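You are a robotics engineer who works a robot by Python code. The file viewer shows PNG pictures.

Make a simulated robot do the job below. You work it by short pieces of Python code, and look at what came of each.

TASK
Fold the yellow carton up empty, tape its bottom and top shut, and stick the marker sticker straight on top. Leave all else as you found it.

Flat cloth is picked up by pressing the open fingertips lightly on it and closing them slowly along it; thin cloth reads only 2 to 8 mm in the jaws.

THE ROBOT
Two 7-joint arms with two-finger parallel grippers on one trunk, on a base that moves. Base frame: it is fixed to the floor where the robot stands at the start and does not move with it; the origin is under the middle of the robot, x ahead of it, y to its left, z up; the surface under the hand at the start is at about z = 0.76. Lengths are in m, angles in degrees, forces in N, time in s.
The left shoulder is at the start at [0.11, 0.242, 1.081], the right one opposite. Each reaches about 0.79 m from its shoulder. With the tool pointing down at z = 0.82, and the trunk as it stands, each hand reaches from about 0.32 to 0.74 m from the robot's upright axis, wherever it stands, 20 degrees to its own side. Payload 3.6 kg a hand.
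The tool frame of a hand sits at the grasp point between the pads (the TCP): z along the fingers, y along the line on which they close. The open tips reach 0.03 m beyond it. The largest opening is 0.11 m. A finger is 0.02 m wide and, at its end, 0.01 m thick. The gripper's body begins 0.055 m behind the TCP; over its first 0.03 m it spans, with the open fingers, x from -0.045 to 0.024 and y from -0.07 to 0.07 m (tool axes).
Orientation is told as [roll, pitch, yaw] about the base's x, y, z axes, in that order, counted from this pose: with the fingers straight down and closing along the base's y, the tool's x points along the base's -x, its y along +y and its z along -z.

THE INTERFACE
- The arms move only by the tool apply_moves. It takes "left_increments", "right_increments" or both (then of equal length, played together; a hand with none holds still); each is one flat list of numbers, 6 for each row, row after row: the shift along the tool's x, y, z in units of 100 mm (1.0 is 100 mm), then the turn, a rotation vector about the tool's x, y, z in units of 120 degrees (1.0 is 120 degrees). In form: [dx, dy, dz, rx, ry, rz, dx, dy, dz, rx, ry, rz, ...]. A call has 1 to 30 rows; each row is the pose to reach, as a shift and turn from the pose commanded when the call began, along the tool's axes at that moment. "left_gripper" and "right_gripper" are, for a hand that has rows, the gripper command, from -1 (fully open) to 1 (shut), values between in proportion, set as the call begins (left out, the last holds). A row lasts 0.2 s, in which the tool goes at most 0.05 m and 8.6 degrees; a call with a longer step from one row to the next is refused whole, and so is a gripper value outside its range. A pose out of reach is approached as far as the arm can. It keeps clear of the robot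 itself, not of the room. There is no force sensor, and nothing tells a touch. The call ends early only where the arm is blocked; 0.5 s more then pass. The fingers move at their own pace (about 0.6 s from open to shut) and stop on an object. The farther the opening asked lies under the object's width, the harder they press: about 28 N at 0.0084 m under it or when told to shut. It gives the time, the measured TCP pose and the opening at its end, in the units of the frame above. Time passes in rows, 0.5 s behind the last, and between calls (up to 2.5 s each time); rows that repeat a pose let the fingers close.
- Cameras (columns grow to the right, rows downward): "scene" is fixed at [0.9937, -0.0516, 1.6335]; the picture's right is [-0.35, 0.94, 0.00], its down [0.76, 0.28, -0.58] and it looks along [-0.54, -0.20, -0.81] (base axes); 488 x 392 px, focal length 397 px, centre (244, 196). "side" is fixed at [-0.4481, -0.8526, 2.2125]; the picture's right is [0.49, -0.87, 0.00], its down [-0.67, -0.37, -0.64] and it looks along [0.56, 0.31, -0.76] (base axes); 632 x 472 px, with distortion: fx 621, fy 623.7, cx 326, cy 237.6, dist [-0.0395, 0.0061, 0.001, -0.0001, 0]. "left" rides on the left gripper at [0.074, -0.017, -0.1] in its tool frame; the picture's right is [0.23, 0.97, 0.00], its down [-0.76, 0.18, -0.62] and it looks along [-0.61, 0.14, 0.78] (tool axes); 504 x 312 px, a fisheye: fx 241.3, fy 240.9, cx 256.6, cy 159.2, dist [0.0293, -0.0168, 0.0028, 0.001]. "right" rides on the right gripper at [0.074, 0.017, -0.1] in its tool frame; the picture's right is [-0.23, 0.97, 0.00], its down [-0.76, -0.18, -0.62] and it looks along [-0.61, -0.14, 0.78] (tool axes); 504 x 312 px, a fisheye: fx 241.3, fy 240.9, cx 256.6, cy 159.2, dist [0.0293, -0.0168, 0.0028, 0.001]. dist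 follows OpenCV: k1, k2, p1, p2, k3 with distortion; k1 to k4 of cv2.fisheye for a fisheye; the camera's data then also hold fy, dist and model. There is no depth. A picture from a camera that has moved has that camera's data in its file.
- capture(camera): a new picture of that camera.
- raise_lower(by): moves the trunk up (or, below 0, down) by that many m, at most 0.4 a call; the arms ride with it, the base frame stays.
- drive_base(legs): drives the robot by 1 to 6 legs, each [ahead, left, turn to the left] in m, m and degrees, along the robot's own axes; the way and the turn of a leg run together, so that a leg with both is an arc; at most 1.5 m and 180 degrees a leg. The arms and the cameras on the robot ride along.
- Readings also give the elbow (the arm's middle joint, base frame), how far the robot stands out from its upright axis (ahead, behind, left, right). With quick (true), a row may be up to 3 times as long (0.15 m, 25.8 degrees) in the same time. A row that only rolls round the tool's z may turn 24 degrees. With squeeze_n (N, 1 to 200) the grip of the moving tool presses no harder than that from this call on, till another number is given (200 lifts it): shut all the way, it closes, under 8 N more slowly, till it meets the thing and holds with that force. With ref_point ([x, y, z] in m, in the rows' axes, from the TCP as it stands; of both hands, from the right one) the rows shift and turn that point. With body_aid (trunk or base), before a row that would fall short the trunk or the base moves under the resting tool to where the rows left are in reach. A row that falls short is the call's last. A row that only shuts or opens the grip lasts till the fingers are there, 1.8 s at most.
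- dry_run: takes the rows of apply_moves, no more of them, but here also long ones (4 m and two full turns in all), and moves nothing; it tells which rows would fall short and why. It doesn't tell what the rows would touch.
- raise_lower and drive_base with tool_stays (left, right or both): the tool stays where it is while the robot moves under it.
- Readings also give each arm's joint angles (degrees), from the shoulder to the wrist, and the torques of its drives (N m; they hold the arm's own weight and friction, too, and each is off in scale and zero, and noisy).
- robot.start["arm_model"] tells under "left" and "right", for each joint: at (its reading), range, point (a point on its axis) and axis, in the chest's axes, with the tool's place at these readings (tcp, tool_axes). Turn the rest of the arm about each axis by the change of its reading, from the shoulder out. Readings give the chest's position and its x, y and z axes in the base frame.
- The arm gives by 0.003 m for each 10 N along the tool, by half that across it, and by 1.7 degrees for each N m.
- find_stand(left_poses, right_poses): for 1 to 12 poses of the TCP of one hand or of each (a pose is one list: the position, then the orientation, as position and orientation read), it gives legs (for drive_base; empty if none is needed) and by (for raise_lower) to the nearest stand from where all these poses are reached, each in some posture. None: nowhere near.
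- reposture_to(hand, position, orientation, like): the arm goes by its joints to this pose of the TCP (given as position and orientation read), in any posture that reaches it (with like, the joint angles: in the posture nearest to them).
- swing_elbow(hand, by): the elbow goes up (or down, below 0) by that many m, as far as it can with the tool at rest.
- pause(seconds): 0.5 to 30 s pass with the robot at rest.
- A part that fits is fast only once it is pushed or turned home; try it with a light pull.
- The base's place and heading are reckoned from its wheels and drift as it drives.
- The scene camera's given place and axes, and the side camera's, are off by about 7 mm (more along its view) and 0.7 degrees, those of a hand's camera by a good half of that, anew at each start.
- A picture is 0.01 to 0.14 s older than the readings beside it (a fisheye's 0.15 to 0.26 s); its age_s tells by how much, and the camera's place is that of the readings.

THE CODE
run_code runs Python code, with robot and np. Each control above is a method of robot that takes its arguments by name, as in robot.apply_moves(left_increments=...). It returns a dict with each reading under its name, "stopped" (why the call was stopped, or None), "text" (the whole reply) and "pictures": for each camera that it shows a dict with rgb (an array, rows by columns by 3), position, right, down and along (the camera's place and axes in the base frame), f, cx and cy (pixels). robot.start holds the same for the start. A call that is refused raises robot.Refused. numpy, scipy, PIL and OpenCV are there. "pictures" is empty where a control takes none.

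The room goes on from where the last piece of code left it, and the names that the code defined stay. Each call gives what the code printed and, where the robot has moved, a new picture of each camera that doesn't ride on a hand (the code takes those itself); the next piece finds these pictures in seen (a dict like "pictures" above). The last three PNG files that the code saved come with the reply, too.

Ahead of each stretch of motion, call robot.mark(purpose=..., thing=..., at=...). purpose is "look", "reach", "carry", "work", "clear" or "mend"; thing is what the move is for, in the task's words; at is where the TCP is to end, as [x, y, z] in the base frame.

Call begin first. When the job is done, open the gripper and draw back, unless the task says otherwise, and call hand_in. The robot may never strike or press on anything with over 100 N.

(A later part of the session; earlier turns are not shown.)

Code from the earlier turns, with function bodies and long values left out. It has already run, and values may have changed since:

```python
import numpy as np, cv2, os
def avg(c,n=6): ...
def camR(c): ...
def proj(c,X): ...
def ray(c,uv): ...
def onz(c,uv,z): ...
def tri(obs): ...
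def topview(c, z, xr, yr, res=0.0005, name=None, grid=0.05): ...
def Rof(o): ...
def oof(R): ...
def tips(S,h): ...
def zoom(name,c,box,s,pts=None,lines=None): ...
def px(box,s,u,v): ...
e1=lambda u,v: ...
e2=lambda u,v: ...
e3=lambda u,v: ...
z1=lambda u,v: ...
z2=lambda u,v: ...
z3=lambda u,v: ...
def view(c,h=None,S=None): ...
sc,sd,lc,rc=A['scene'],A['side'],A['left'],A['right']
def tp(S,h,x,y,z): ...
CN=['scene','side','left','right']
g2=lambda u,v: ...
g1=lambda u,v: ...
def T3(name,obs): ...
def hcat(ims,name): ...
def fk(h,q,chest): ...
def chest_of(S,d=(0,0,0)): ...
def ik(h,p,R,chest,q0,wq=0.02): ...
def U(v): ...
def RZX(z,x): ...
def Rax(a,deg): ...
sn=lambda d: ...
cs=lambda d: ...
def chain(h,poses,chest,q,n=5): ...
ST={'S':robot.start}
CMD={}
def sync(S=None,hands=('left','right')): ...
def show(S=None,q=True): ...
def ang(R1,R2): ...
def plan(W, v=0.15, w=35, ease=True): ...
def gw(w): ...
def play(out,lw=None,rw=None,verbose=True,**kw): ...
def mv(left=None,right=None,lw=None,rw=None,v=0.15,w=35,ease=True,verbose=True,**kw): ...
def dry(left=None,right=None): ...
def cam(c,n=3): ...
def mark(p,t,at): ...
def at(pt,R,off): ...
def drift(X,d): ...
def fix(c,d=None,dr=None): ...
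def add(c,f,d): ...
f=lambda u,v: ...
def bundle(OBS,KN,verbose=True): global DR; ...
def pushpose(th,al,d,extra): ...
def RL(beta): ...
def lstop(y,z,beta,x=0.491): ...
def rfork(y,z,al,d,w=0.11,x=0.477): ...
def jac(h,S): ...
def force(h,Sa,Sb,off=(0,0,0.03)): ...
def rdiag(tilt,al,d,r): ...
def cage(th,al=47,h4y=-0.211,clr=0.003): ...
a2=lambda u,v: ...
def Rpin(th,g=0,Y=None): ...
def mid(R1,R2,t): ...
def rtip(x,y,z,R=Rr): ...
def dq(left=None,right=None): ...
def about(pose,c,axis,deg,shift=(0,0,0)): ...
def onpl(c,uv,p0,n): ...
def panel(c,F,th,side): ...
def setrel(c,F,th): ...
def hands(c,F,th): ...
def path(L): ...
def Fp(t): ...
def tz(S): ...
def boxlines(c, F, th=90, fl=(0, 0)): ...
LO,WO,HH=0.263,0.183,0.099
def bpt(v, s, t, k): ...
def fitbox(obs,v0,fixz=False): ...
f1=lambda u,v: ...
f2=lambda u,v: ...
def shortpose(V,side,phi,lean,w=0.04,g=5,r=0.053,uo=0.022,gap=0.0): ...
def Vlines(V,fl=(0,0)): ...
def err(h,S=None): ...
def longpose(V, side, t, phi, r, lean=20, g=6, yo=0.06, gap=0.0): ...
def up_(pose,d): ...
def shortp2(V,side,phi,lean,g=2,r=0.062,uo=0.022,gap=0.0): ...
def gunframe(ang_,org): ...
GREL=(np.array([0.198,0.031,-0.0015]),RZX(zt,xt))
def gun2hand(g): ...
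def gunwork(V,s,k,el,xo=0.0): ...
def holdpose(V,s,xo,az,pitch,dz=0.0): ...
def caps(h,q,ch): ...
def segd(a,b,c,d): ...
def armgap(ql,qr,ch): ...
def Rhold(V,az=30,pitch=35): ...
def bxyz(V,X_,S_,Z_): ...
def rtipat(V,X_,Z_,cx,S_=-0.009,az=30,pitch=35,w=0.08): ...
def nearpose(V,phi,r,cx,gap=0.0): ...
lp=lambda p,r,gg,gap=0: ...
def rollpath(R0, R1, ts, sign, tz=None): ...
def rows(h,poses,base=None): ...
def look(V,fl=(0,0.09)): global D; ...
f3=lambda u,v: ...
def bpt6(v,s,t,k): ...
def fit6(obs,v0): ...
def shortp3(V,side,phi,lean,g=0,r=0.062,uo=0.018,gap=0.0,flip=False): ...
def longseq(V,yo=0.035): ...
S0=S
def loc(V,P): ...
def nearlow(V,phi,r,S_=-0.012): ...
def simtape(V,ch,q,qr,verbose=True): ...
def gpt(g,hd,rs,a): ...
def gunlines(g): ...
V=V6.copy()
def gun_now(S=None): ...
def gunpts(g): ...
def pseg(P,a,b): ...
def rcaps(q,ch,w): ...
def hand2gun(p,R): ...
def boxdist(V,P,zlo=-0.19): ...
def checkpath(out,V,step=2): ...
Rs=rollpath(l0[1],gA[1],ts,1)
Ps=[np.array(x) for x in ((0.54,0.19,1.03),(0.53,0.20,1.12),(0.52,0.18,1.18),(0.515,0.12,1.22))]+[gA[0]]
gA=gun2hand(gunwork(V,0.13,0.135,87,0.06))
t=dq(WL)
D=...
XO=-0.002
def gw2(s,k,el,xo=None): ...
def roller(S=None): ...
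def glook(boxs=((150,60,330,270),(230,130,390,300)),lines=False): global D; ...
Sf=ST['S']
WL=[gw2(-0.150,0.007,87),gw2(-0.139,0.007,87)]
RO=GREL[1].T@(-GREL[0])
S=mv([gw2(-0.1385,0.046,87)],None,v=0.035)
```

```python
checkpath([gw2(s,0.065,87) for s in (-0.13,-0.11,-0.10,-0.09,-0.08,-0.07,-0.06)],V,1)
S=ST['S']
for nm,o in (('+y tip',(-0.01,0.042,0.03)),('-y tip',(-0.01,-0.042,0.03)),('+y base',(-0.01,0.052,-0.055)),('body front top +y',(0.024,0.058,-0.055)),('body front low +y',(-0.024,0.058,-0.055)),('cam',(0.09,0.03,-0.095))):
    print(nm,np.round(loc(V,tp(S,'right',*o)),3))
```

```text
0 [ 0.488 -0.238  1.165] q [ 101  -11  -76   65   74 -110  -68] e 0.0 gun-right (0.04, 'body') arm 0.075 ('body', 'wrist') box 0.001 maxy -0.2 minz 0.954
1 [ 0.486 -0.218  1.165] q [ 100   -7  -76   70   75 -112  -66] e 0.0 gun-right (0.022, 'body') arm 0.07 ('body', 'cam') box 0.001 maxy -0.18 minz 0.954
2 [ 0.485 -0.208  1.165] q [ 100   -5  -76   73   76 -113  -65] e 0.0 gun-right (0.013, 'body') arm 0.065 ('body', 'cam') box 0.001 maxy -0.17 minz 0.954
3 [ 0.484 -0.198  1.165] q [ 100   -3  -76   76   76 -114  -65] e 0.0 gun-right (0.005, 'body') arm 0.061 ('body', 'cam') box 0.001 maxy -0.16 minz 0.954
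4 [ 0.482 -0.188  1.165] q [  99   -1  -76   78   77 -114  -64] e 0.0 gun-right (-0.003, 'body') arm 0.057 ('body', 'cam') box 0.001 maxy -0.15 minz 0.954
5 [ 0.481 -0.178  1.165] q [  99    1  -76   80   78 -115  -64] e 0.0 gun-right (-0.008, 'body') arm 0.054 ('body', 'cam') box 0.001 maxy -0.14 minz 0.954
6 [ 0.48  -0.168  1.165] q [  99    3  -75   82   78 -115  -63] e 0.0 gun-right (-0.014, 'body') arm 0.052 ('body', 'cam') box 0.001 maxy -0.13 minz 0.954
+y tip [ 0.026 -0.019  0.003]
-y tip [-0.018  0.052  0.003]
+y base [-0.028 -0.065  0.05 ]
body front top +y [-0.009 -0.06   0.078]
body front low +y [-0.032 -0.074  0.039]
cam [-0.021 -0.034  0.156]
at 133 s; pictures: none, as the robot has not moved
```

```python
WL=[gw2(-0.138,0.057,87),gw2(-0.135,0.0635,87),gw2(-0.127,0.0655,87),gw2(-0.103,0.0645,87)]
S=mv(WL,None,v=0.03)
print(roller(),force('left',Sf,S,RO))
glook(((200,110,330,250),(230,160,350,290)))
```

```text
t 135.4 stopped: None
  left [ 0.4856 -0.2103  1.1665] [4.8, 50.1, -170.0] w 0.022 err mm [0.6 0.7 1.6] deg [-0.1 -0.2  0.2]
     q [100.7, -5.8, -76.8, 71.8, 76.1, -112.1, -65.1] tau [11.26, 1.18, 4.3, -0.52, 0.36, -0.11, 0.07] elbow [0.2508, 0.0467, 1.222]
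  right [ 0.4622 -0.0837  0.9774] [-0.1, 56.1, -142.1] w 0.0741 err mm [-0.8 -0.6  6.5] deg [ 0.7 -0.8 -0.2]
     q [71.8, 18.1, -77.9, 93.4, 44.1, -58.7, -117.5] tau [8.23, -0.02, 1.25, -0.2, 1.05, -0.54, 0.11] elbow [0.225, -0.4455, 1.0694]
[-0.0007 -0.1027  0.0661] [-1.4  1.5 -9.1]
at 135 s; pictures: scene, side, z1.png, z3.png, z2.png
```

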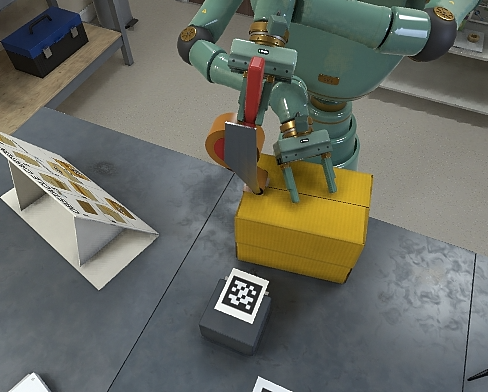

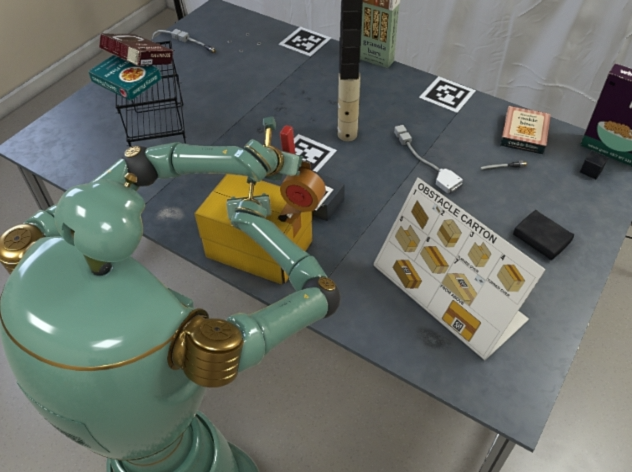

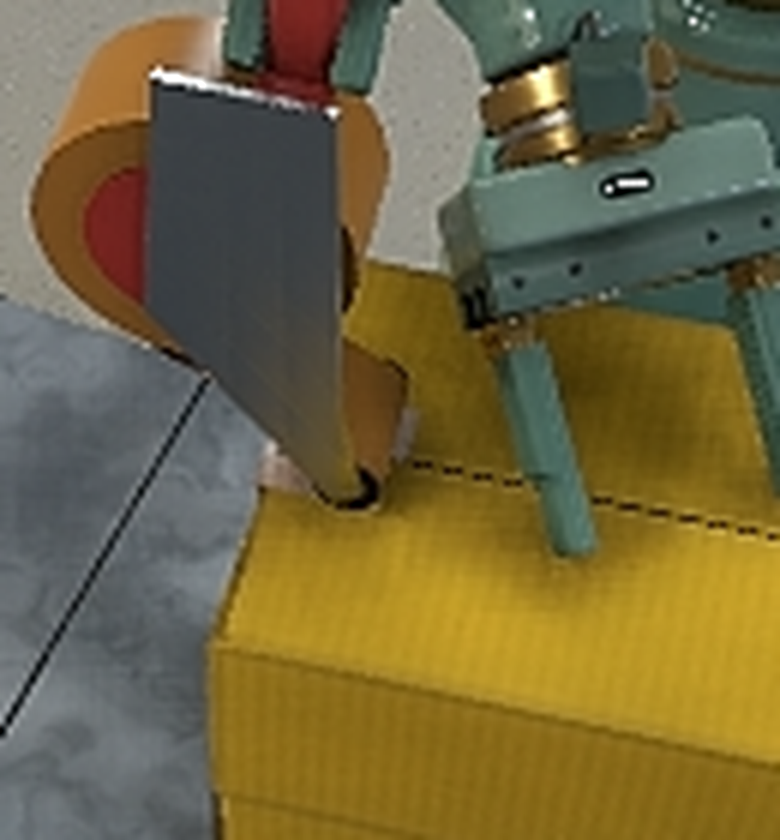

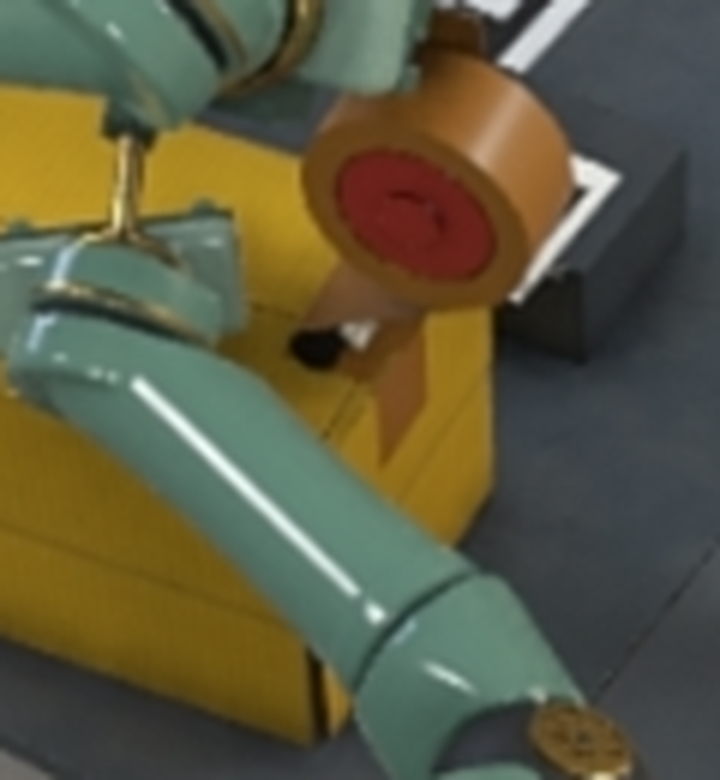

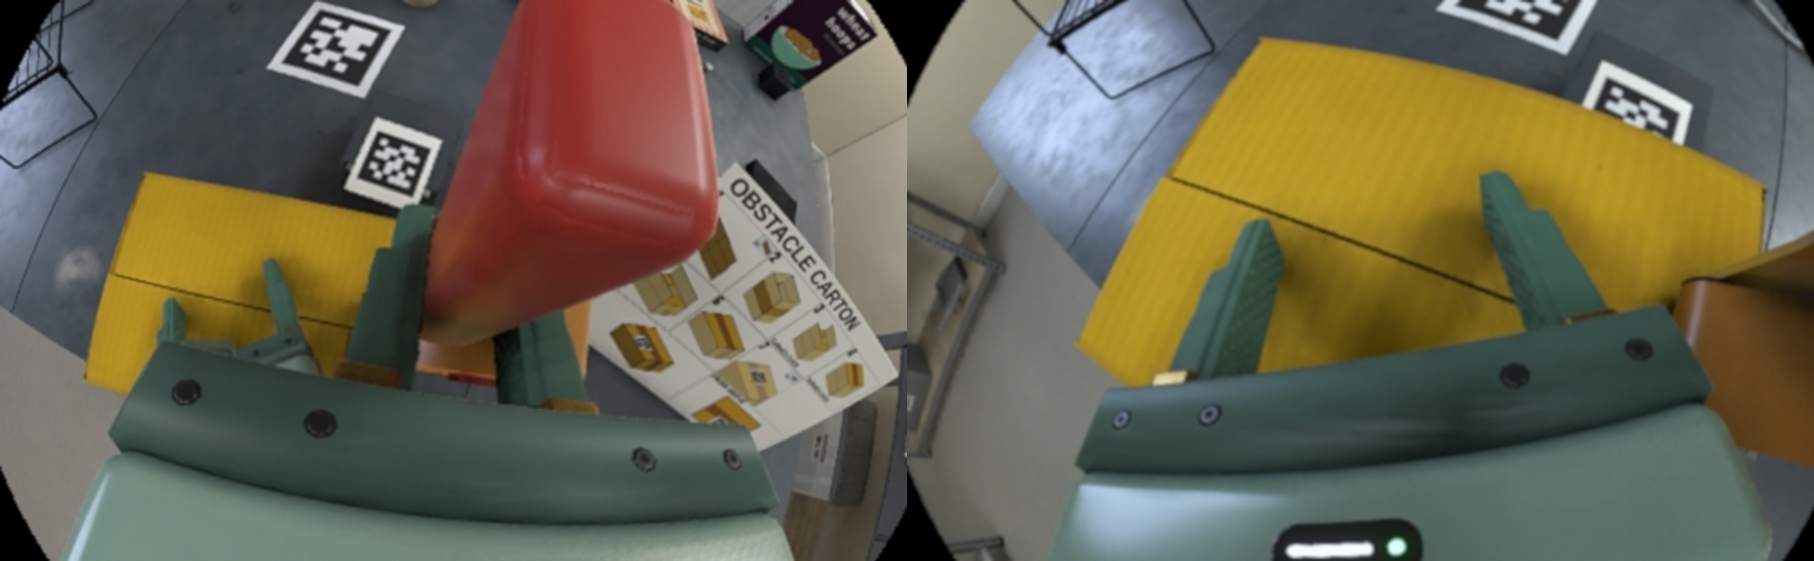

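```python
print('tape far edge',np.round(loc(V,onz(fix(sc),px((200,110),6,262,486),0.953)),4))
r0=CMD['right']
rB=rtipat(V,-0.050,-0.005,-0.01,-0.02,az=10,pitch=35,w=0.074)
WR=[(r0[0]+np.array([0,0,0.016]),r0[1]),(rB[0]+np.array([0.008,0,0.017]),rB[1]),rB]
t=dq(None,WR); print(t)
if 'every row' in t:
    mark('work','carton held steady for taping',rB[0])
    S=mv(None,WR,v=[0.05,0.08,0.04],w=30)
    print(roller(),force('left',Sf,S,RO),force('right',S0,S))
    glook(((200,110,390,290),(180,160,350,300)))
    checkpath([gw2(s,0.065,el) for s,el in ((-0.1,87),(-0.06,82),(-0.02,75),(0.02,66),(0.06,56),(0.1,46),(0.13,40))],V,1)
```

```text
tape far edge [ 0.0234 -0.1326  0.0025]
every row is in reach
t 137.6 stopped: None
  left [ 0.4851 -0.2102  1.1664] [4.6, 50.2, -170.0] w 0.022 err mm [0.1 0.8 1.5] deg [ 0.1 -0.3  0.3]
     q [100.7, -5.8, -76.8, 71.9, 76.2, -112.3, -65.0] tau [11.37, 1.05, 4.26, -0.3, 0.5, -0.06, 0.13] elbow [0.2508, 0.0467, 1.222]
  right [ 0.3967 -0.0785  0.9786] [-0.2, 56.3, -164.2] w 0.0742 err mm [-1.2 -0.7  7.7] deg [ 0.5 -1.2 -0.2]
     q [62.9, 9.9, -76.1, 105.1, 36.2, -99.8, -81.5] tau [5.85, 0.14, 0.98, 0.27, 1.69, 0.22, 0.12] elbow [0.2067, -0.4038, 1.0284]
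[-0.0009 -0.102   0.0661] [-1.8  1.4 -9. ] [ -3.4  -1.  -12.1]
0 [ 0.485 -0.208  1.165] q [ 100   -5  -77   72   76 -112  -65] e 0.0 gun-right (0.06, 'f1') arm 0.094 ('body', 'cam') box 0.001 maxy -0.17 minz 0.954
1 [ 0.478 -0.151  1.166] q [  98    7  -75   88   77 -112  -62] e 0.0 gun-right (0.023, 'f1') arm 0.066 ('body', 'cam') box 0.001 maxy -0.13 minz 0.954
2 [ 0.472 -0.087  1.165] q [  94   21  -71  101   76 -107  -61] e 0.0 gun-right (0.01, 'f1') arm 0.063 ('body', 'cam') box 0.001 maxy -0.05 minz 0.954
3 [ 0.464 -0.016  1.159] q [ 88  36 -65 111  73 -97 -65] e 0.0 gun-right (0.022, 'f1') arm 0.08 ('body', 'cam') box 0.002 maxy 0.03 minz 0.955
4 [0.456 0.056 1.147] q [ 80  51 -58 117  71 -79 -73] e 0.0 gun-right (0.023, 'f-1') arm 0.12 ('body', 'cam') box 0.002 maxy 0.12 minz 0.955
5 [0.449 0.126 1.13 ] q [ 70  65 -54 117  72 -56 -83] e 0.0 gun-right (0.03, 'f-1') arm 0.179 ('body', 'cam') box 0.001 maxy 0.2 minz 0.954
6 [0.444 0.172 1.117] q [ 65  73 -53 114  78 -40 -94] e 0.0 gun-right (0.053, 'f-1') arm 0.219 ('body', 'body') box 0.001 maxy 0.25 minz 0.954
at 138 s; pictures: scene, side, z1.png, z3.png, z2.png
```

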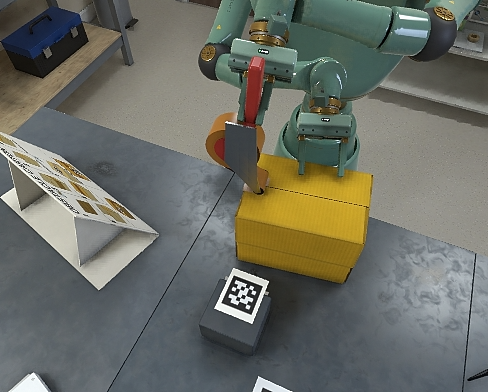

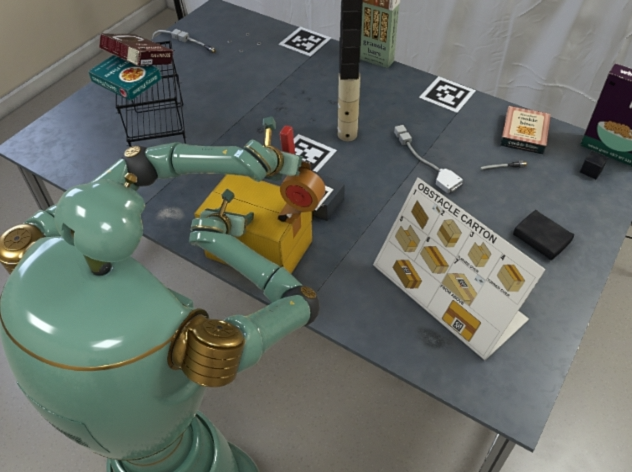

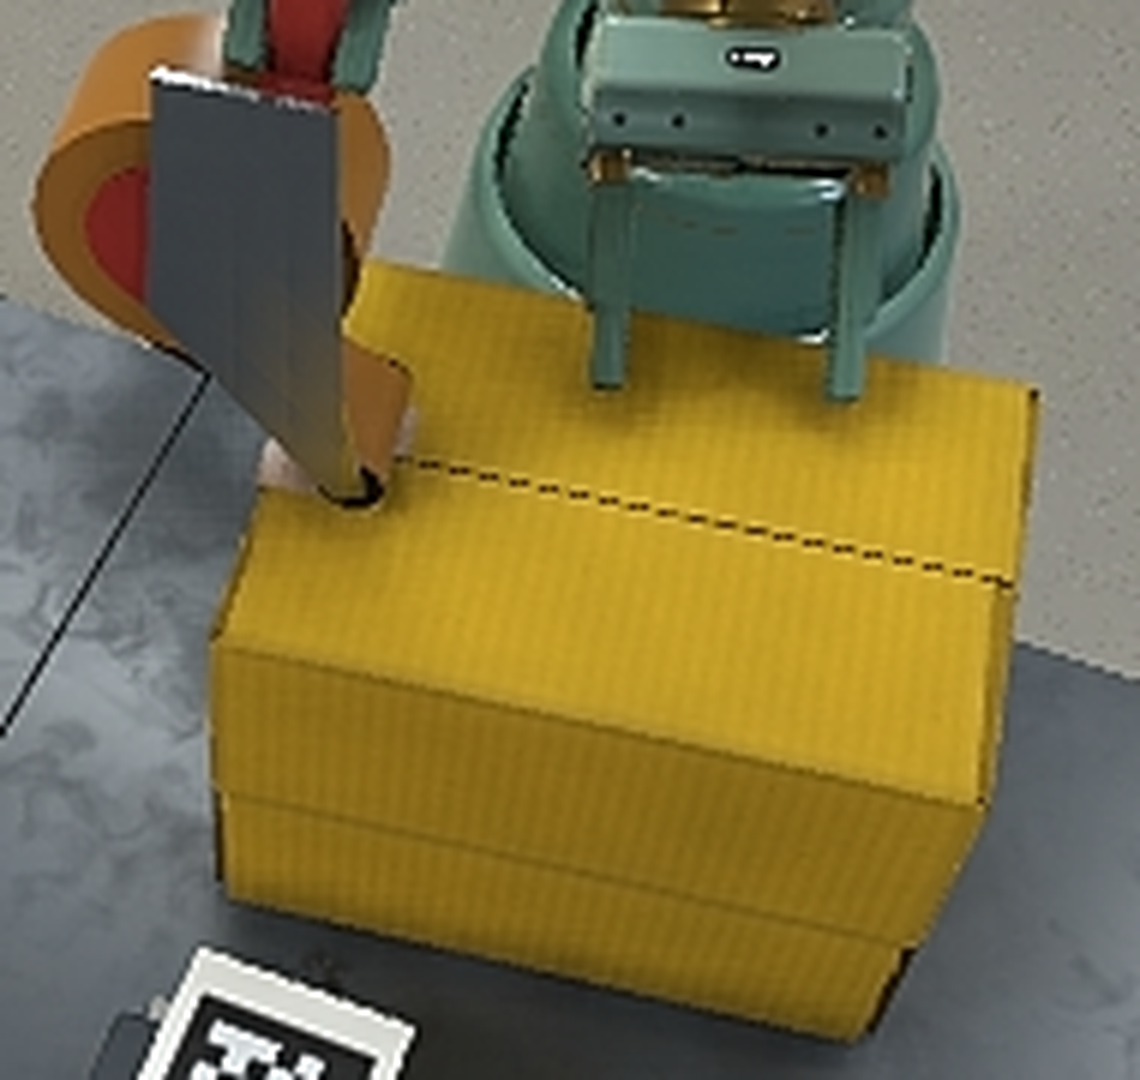

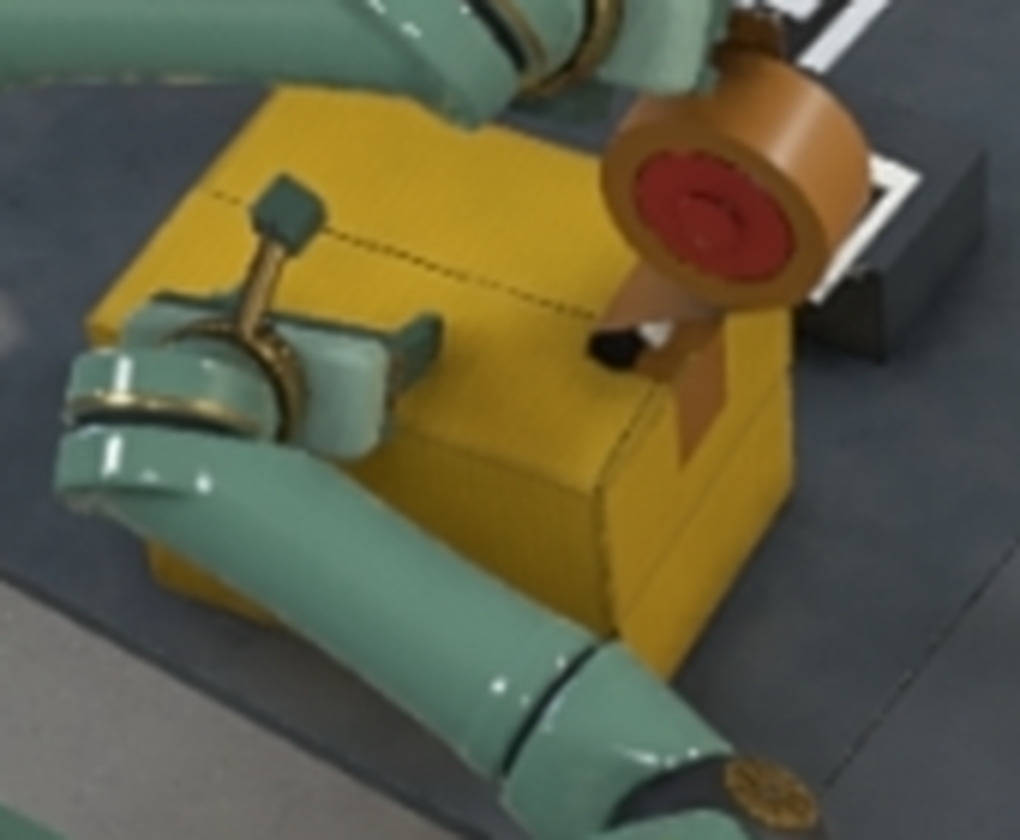

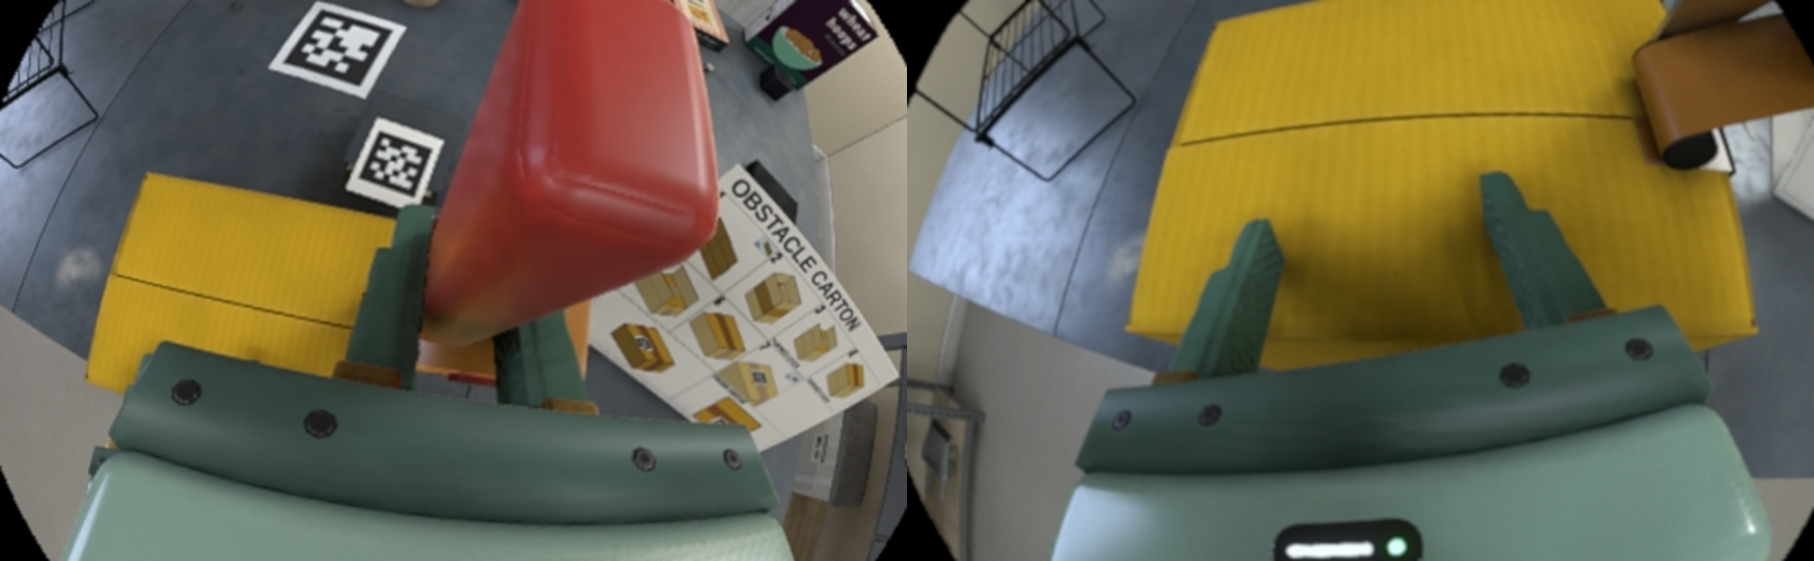

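```python
WL=[gw2(s,k,el) for s,k,el in ((-0.06,0.0645,82),(-0.02,0.0645,75),(0.02,0.064,66),(0.06,0.0635,56),(0.10,0.063,46),(0.122,0.0625,41))]
t=dq(WL+[gw2(0.142,0.055,38),gw2(0.14,0.005,36),gw2(0.14,0.005,62)]); print(t)
if 'every row' in t:
    mark('work','tape gun on the bottom seam',WL[-1][0])
    S=mv(WL,None,v=0.09,w=18)
    print(roller(),force('left',Sf,S,RO),force('right',S0,S))
    glook(((220,110,440,290),(150,140,340,300)))
```

```text
every row is in reach
t 142.7 stopped: None
  left [0.4447 0.162  1.1187] [62.1, 29.2, -130.9] w 0.022 err mm [-0.1  0.4  1.9] deg [-1.5 -0.2  0.3]
     q [63.7, 71.7, -51.0, 115.0, 75.2, -42.0, -90.8] tau [8.74, 6.03, 5.95, 0.33, -0.44, -0.56, -0.52] elbow [0.0482, 0.3938, 1.1498]
  right [ 0.3969 -0.0782  0.9786] [-0.2, 56.3, -164.2] w 0.0741 err mm [-1.  -0.4  7.7] deg [ 0.5 -1.2 -0.2]
     q [62.9, 9.9, -76.1, 105.1, 36.2, -99.8, -81.5] tau [6.39, -0.58, 1.19, -0.08, 1.77, 0.14, 0.07] elbow [0.2067, -0.4038, 1.0284]
[-0.0012  0.1185  0.0678] [-7.   3.8  1.9] [ -3.1  -1.1 -12.3]
at 143 s; pictures: scene, side, z1.png, z3.png, z2.png
```

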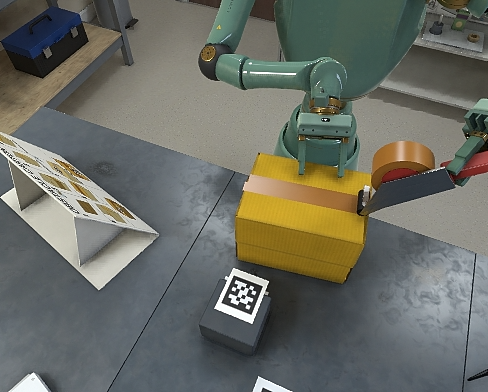

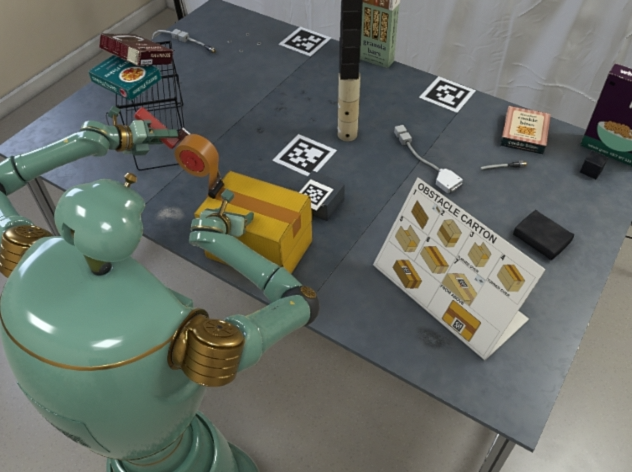

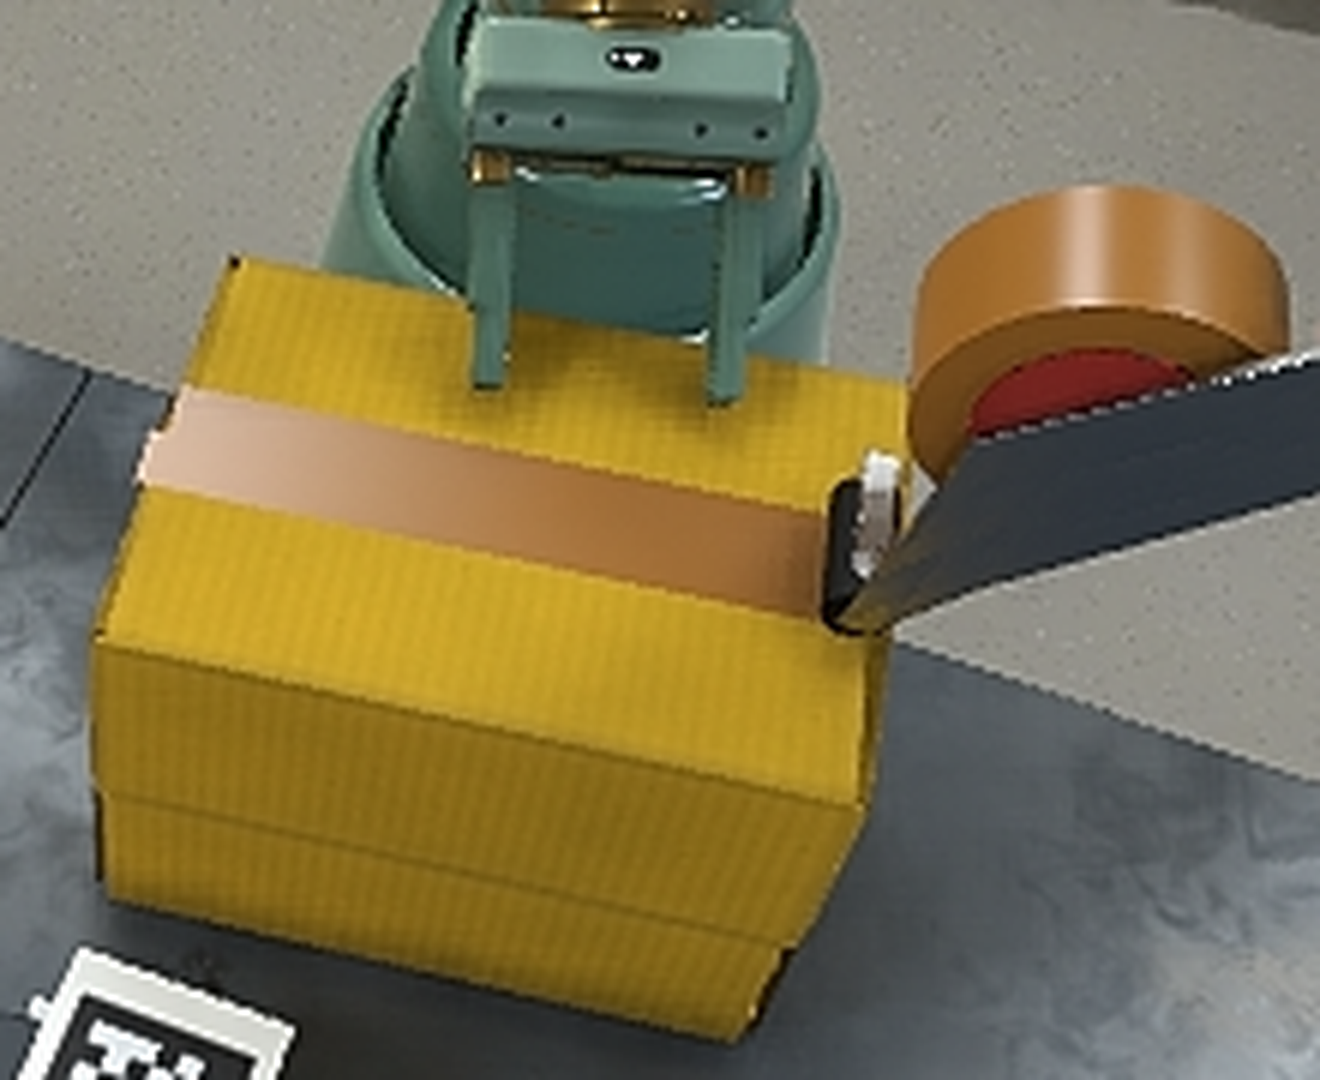

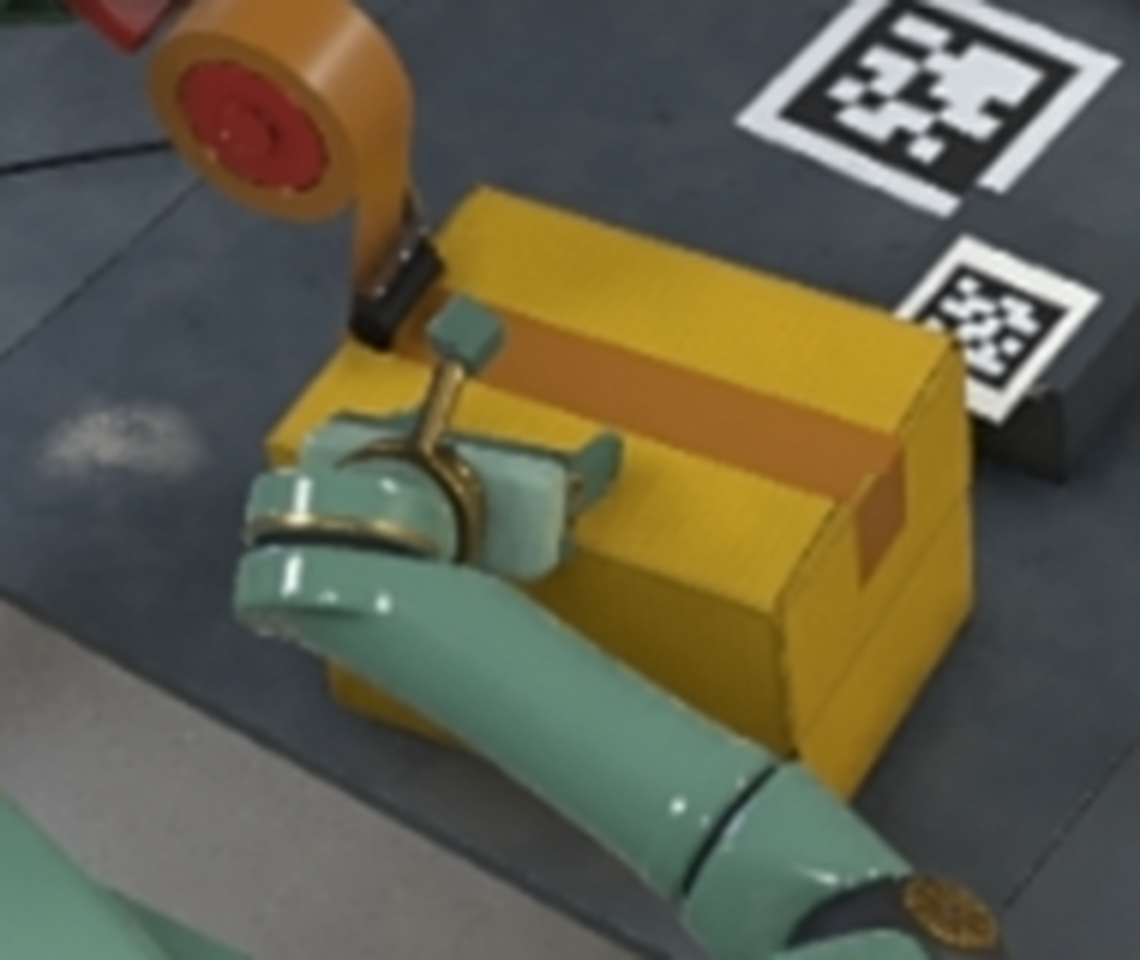

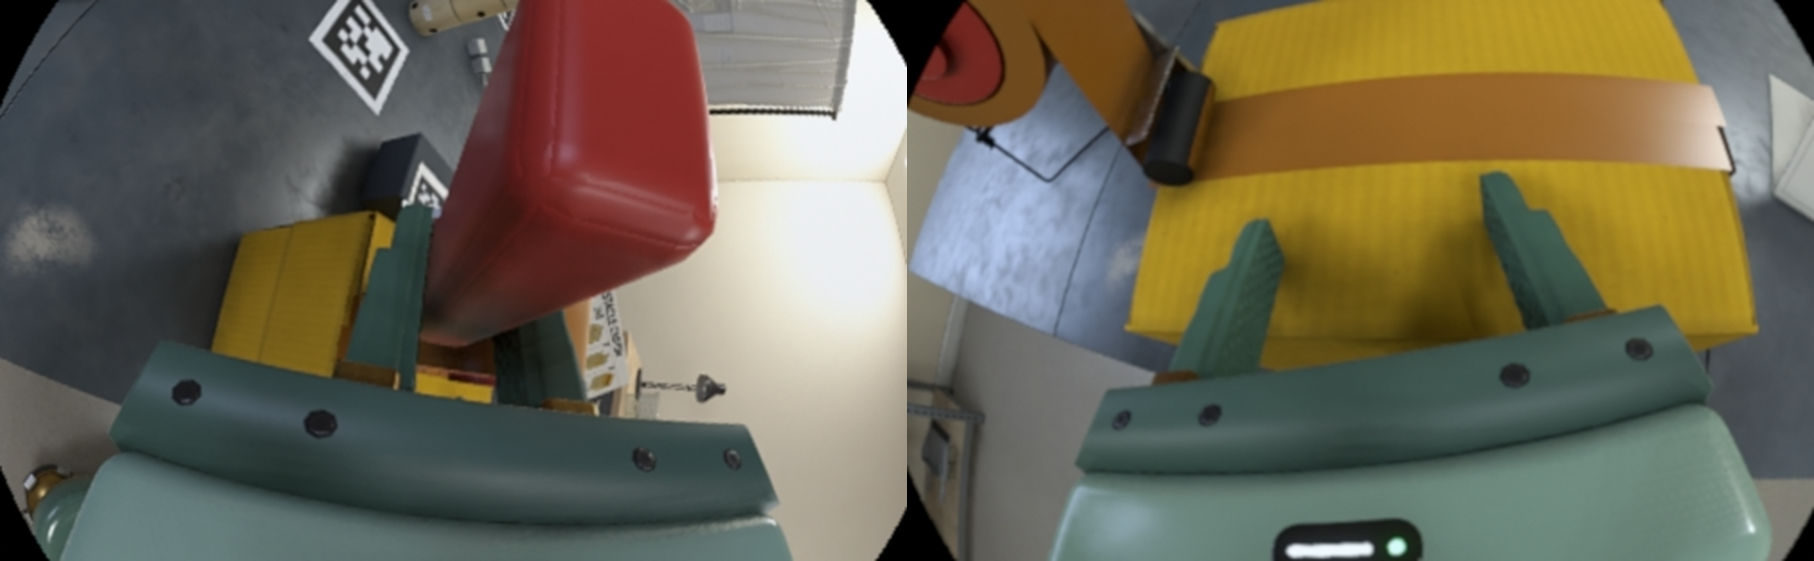

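```python
WL=[gw2(s,k,el) for s,k,el in ((0.134,0.0615,40),(0.139,0.056,39),(0.1395,0.046,38),(0.1395,-0.008,36))]
mark('work','tape gun on the bottom seam',WL[-1][0])
S=mv(WL,None,v=[0.03,0.025,0.03,0.045],w=18)
print(roller(),force('right',S0,S))
glook(((300,150,420,290),(160,150,260,270)))
zoom('z1.png',fix(D['scene']),(320,160,420,280),10)
zoom('z3.png',fix(D['left']),(80,80,330,260),4.5)
```

```text
t 146.1 stopped: None
  left [0.4415 0.1932 1.0395] [67.6, 24.4, -128.1] w 0.0333 err mm [-0.1  1.4  5. ] deg [-3.3 -0.4  0.7]
     q [51.2, 74.9, -53.9, 109.1, 73.1, -17.9, -103.2] tau [5.26, 8.09, 3.95, 0.87, -1.44, -1.79, -1.28] elbow [0.0276, 0.3981, 1.1369]
  right [ 0.3966 -0.0782  0.9785] [-0.2, 56.3, -164.2] w 0.0741 err mm [-1.3 -0.4  7.6] deg [ 0.5 -1.2 -0.2]
     q [62.8, 9.9, -76.1, 105.2, 36.2, -99.9, -81.5] tau [6.59, -0.69, 1.27, 0.04, 1.73, 0.23, 0.08] elbow [0.2067, -0.4038, 1.0284]
[-0.0002  0.133   0.0056] [ -2.9  -0.5 -12.1]
at 146 s; pictures: scene, side, z2.png, z1.png, z3.png
```

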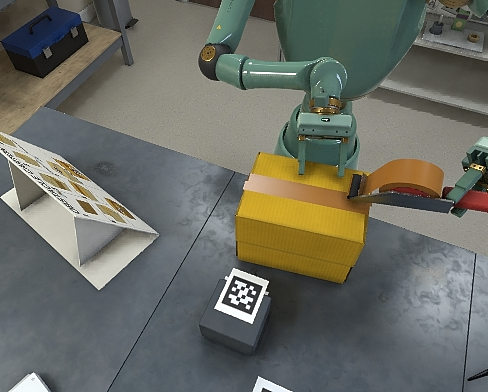

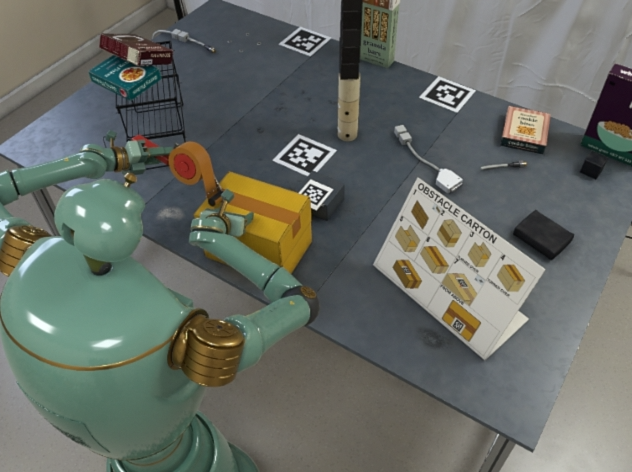

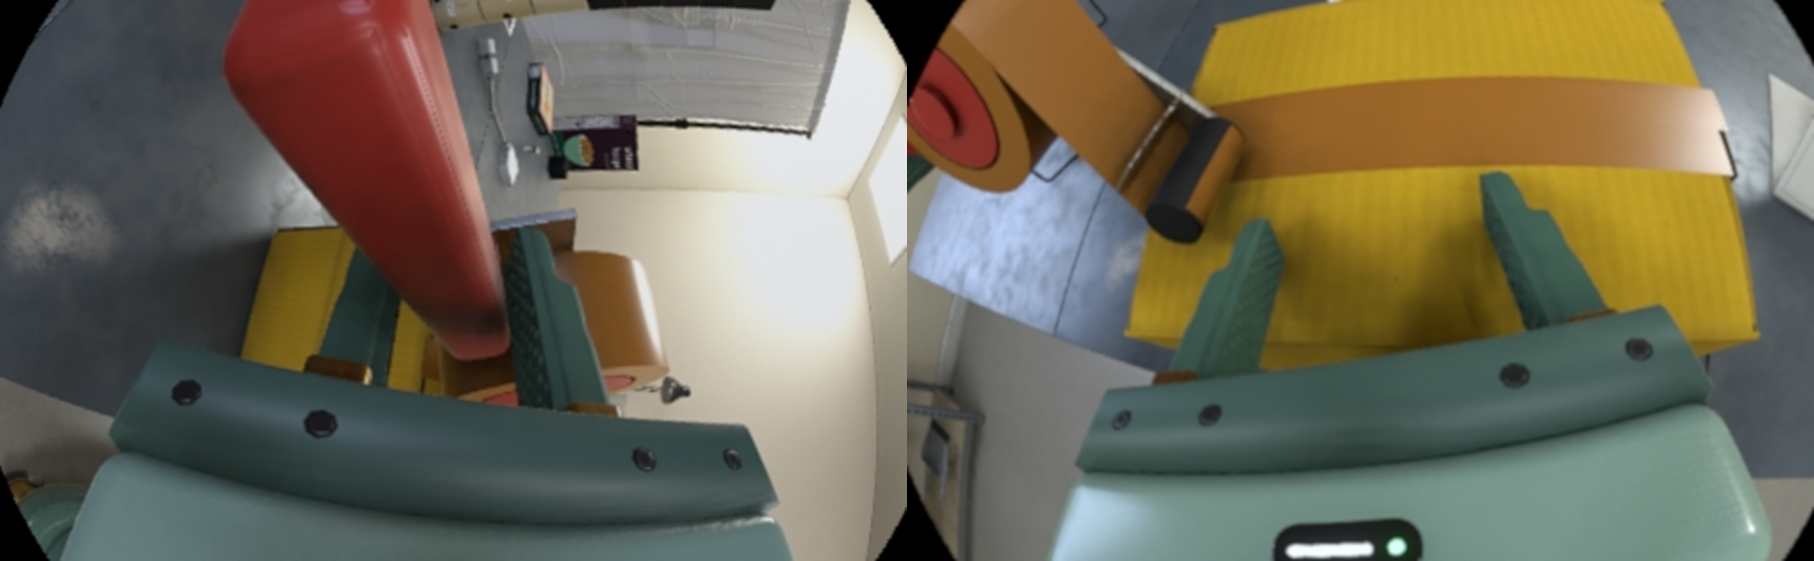

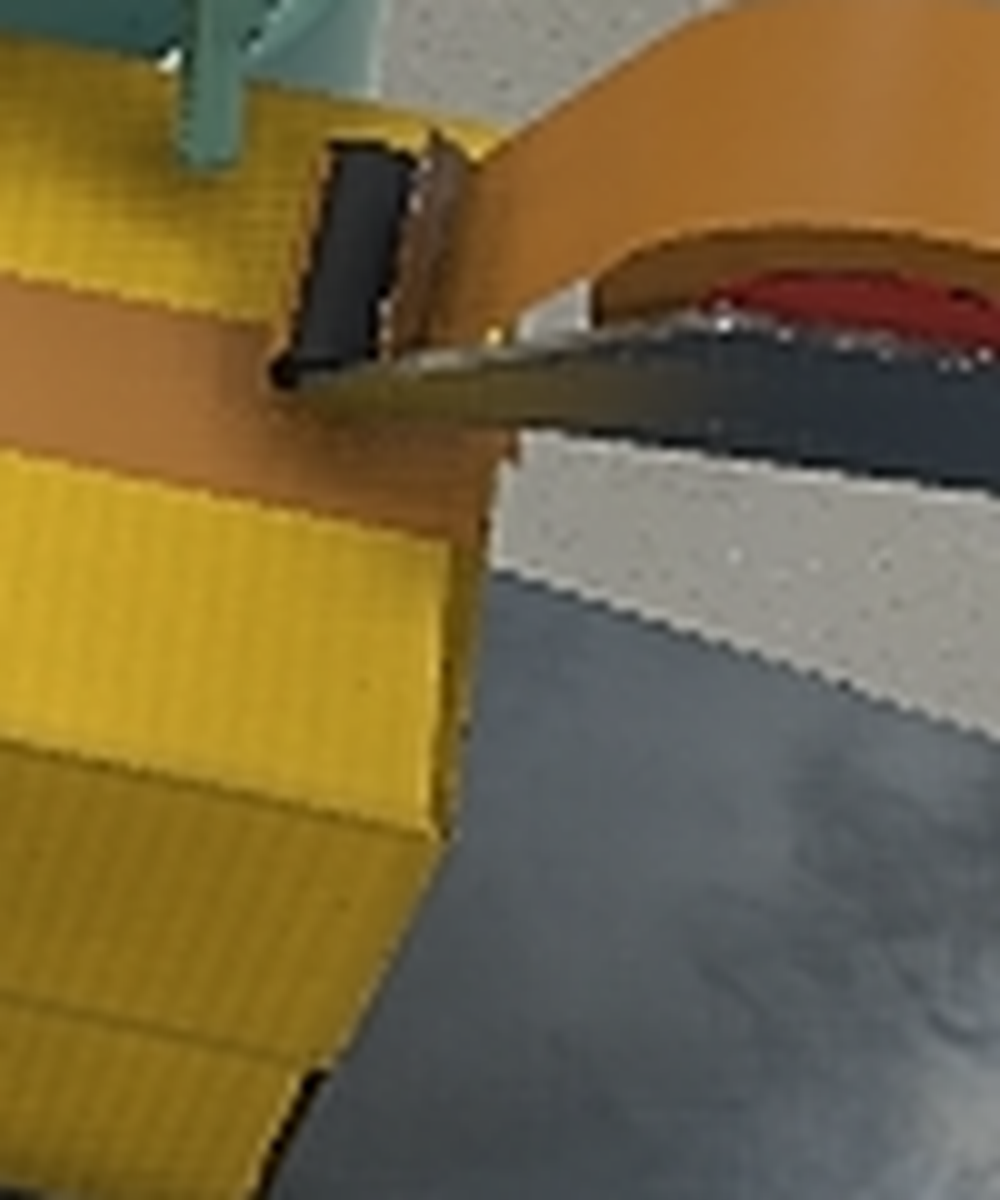

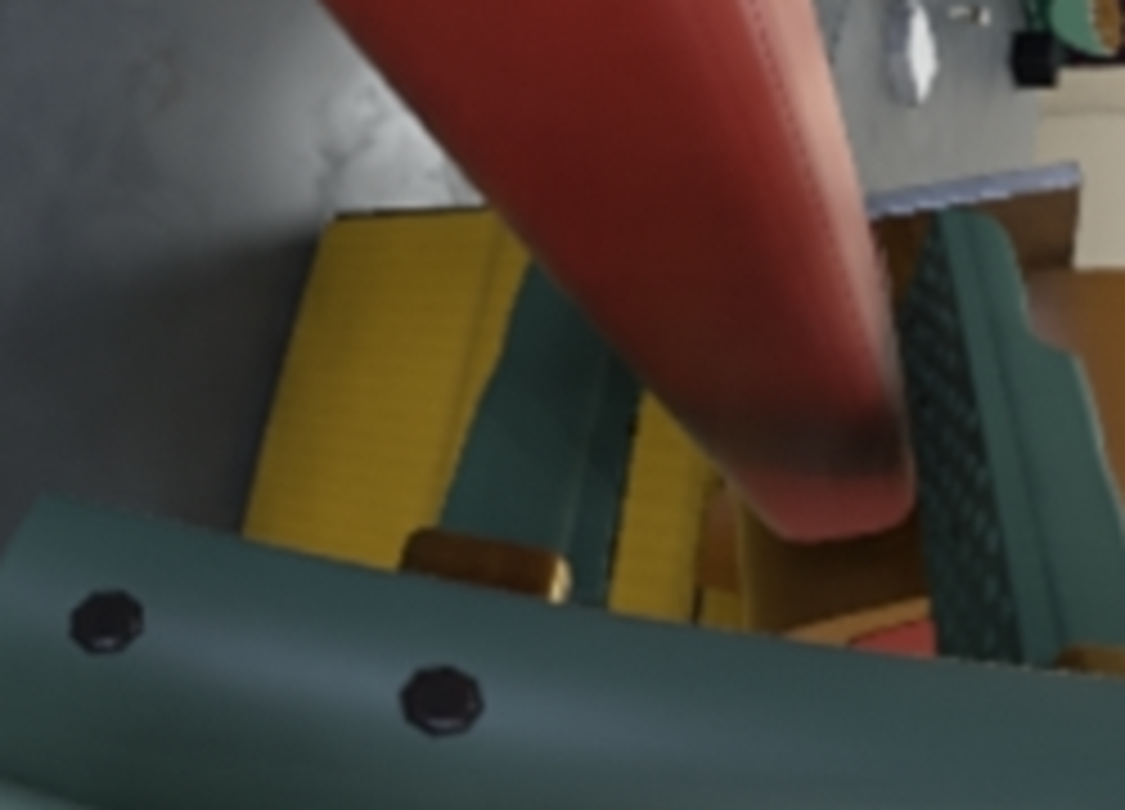

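```python
g=gun_now()
zoom('z1.png',fix(D['scene']),(330,130,488,250),8,None,gunlines(g))
zoom('z3.png',fix(D['side']),(100,120,240,230),9,None,None)
zoom('z2.png',fix(D['right']),(0,0,250,170),5)
```

```text
at 146 s; pictures: z1.png, z3.png, z2.png
```

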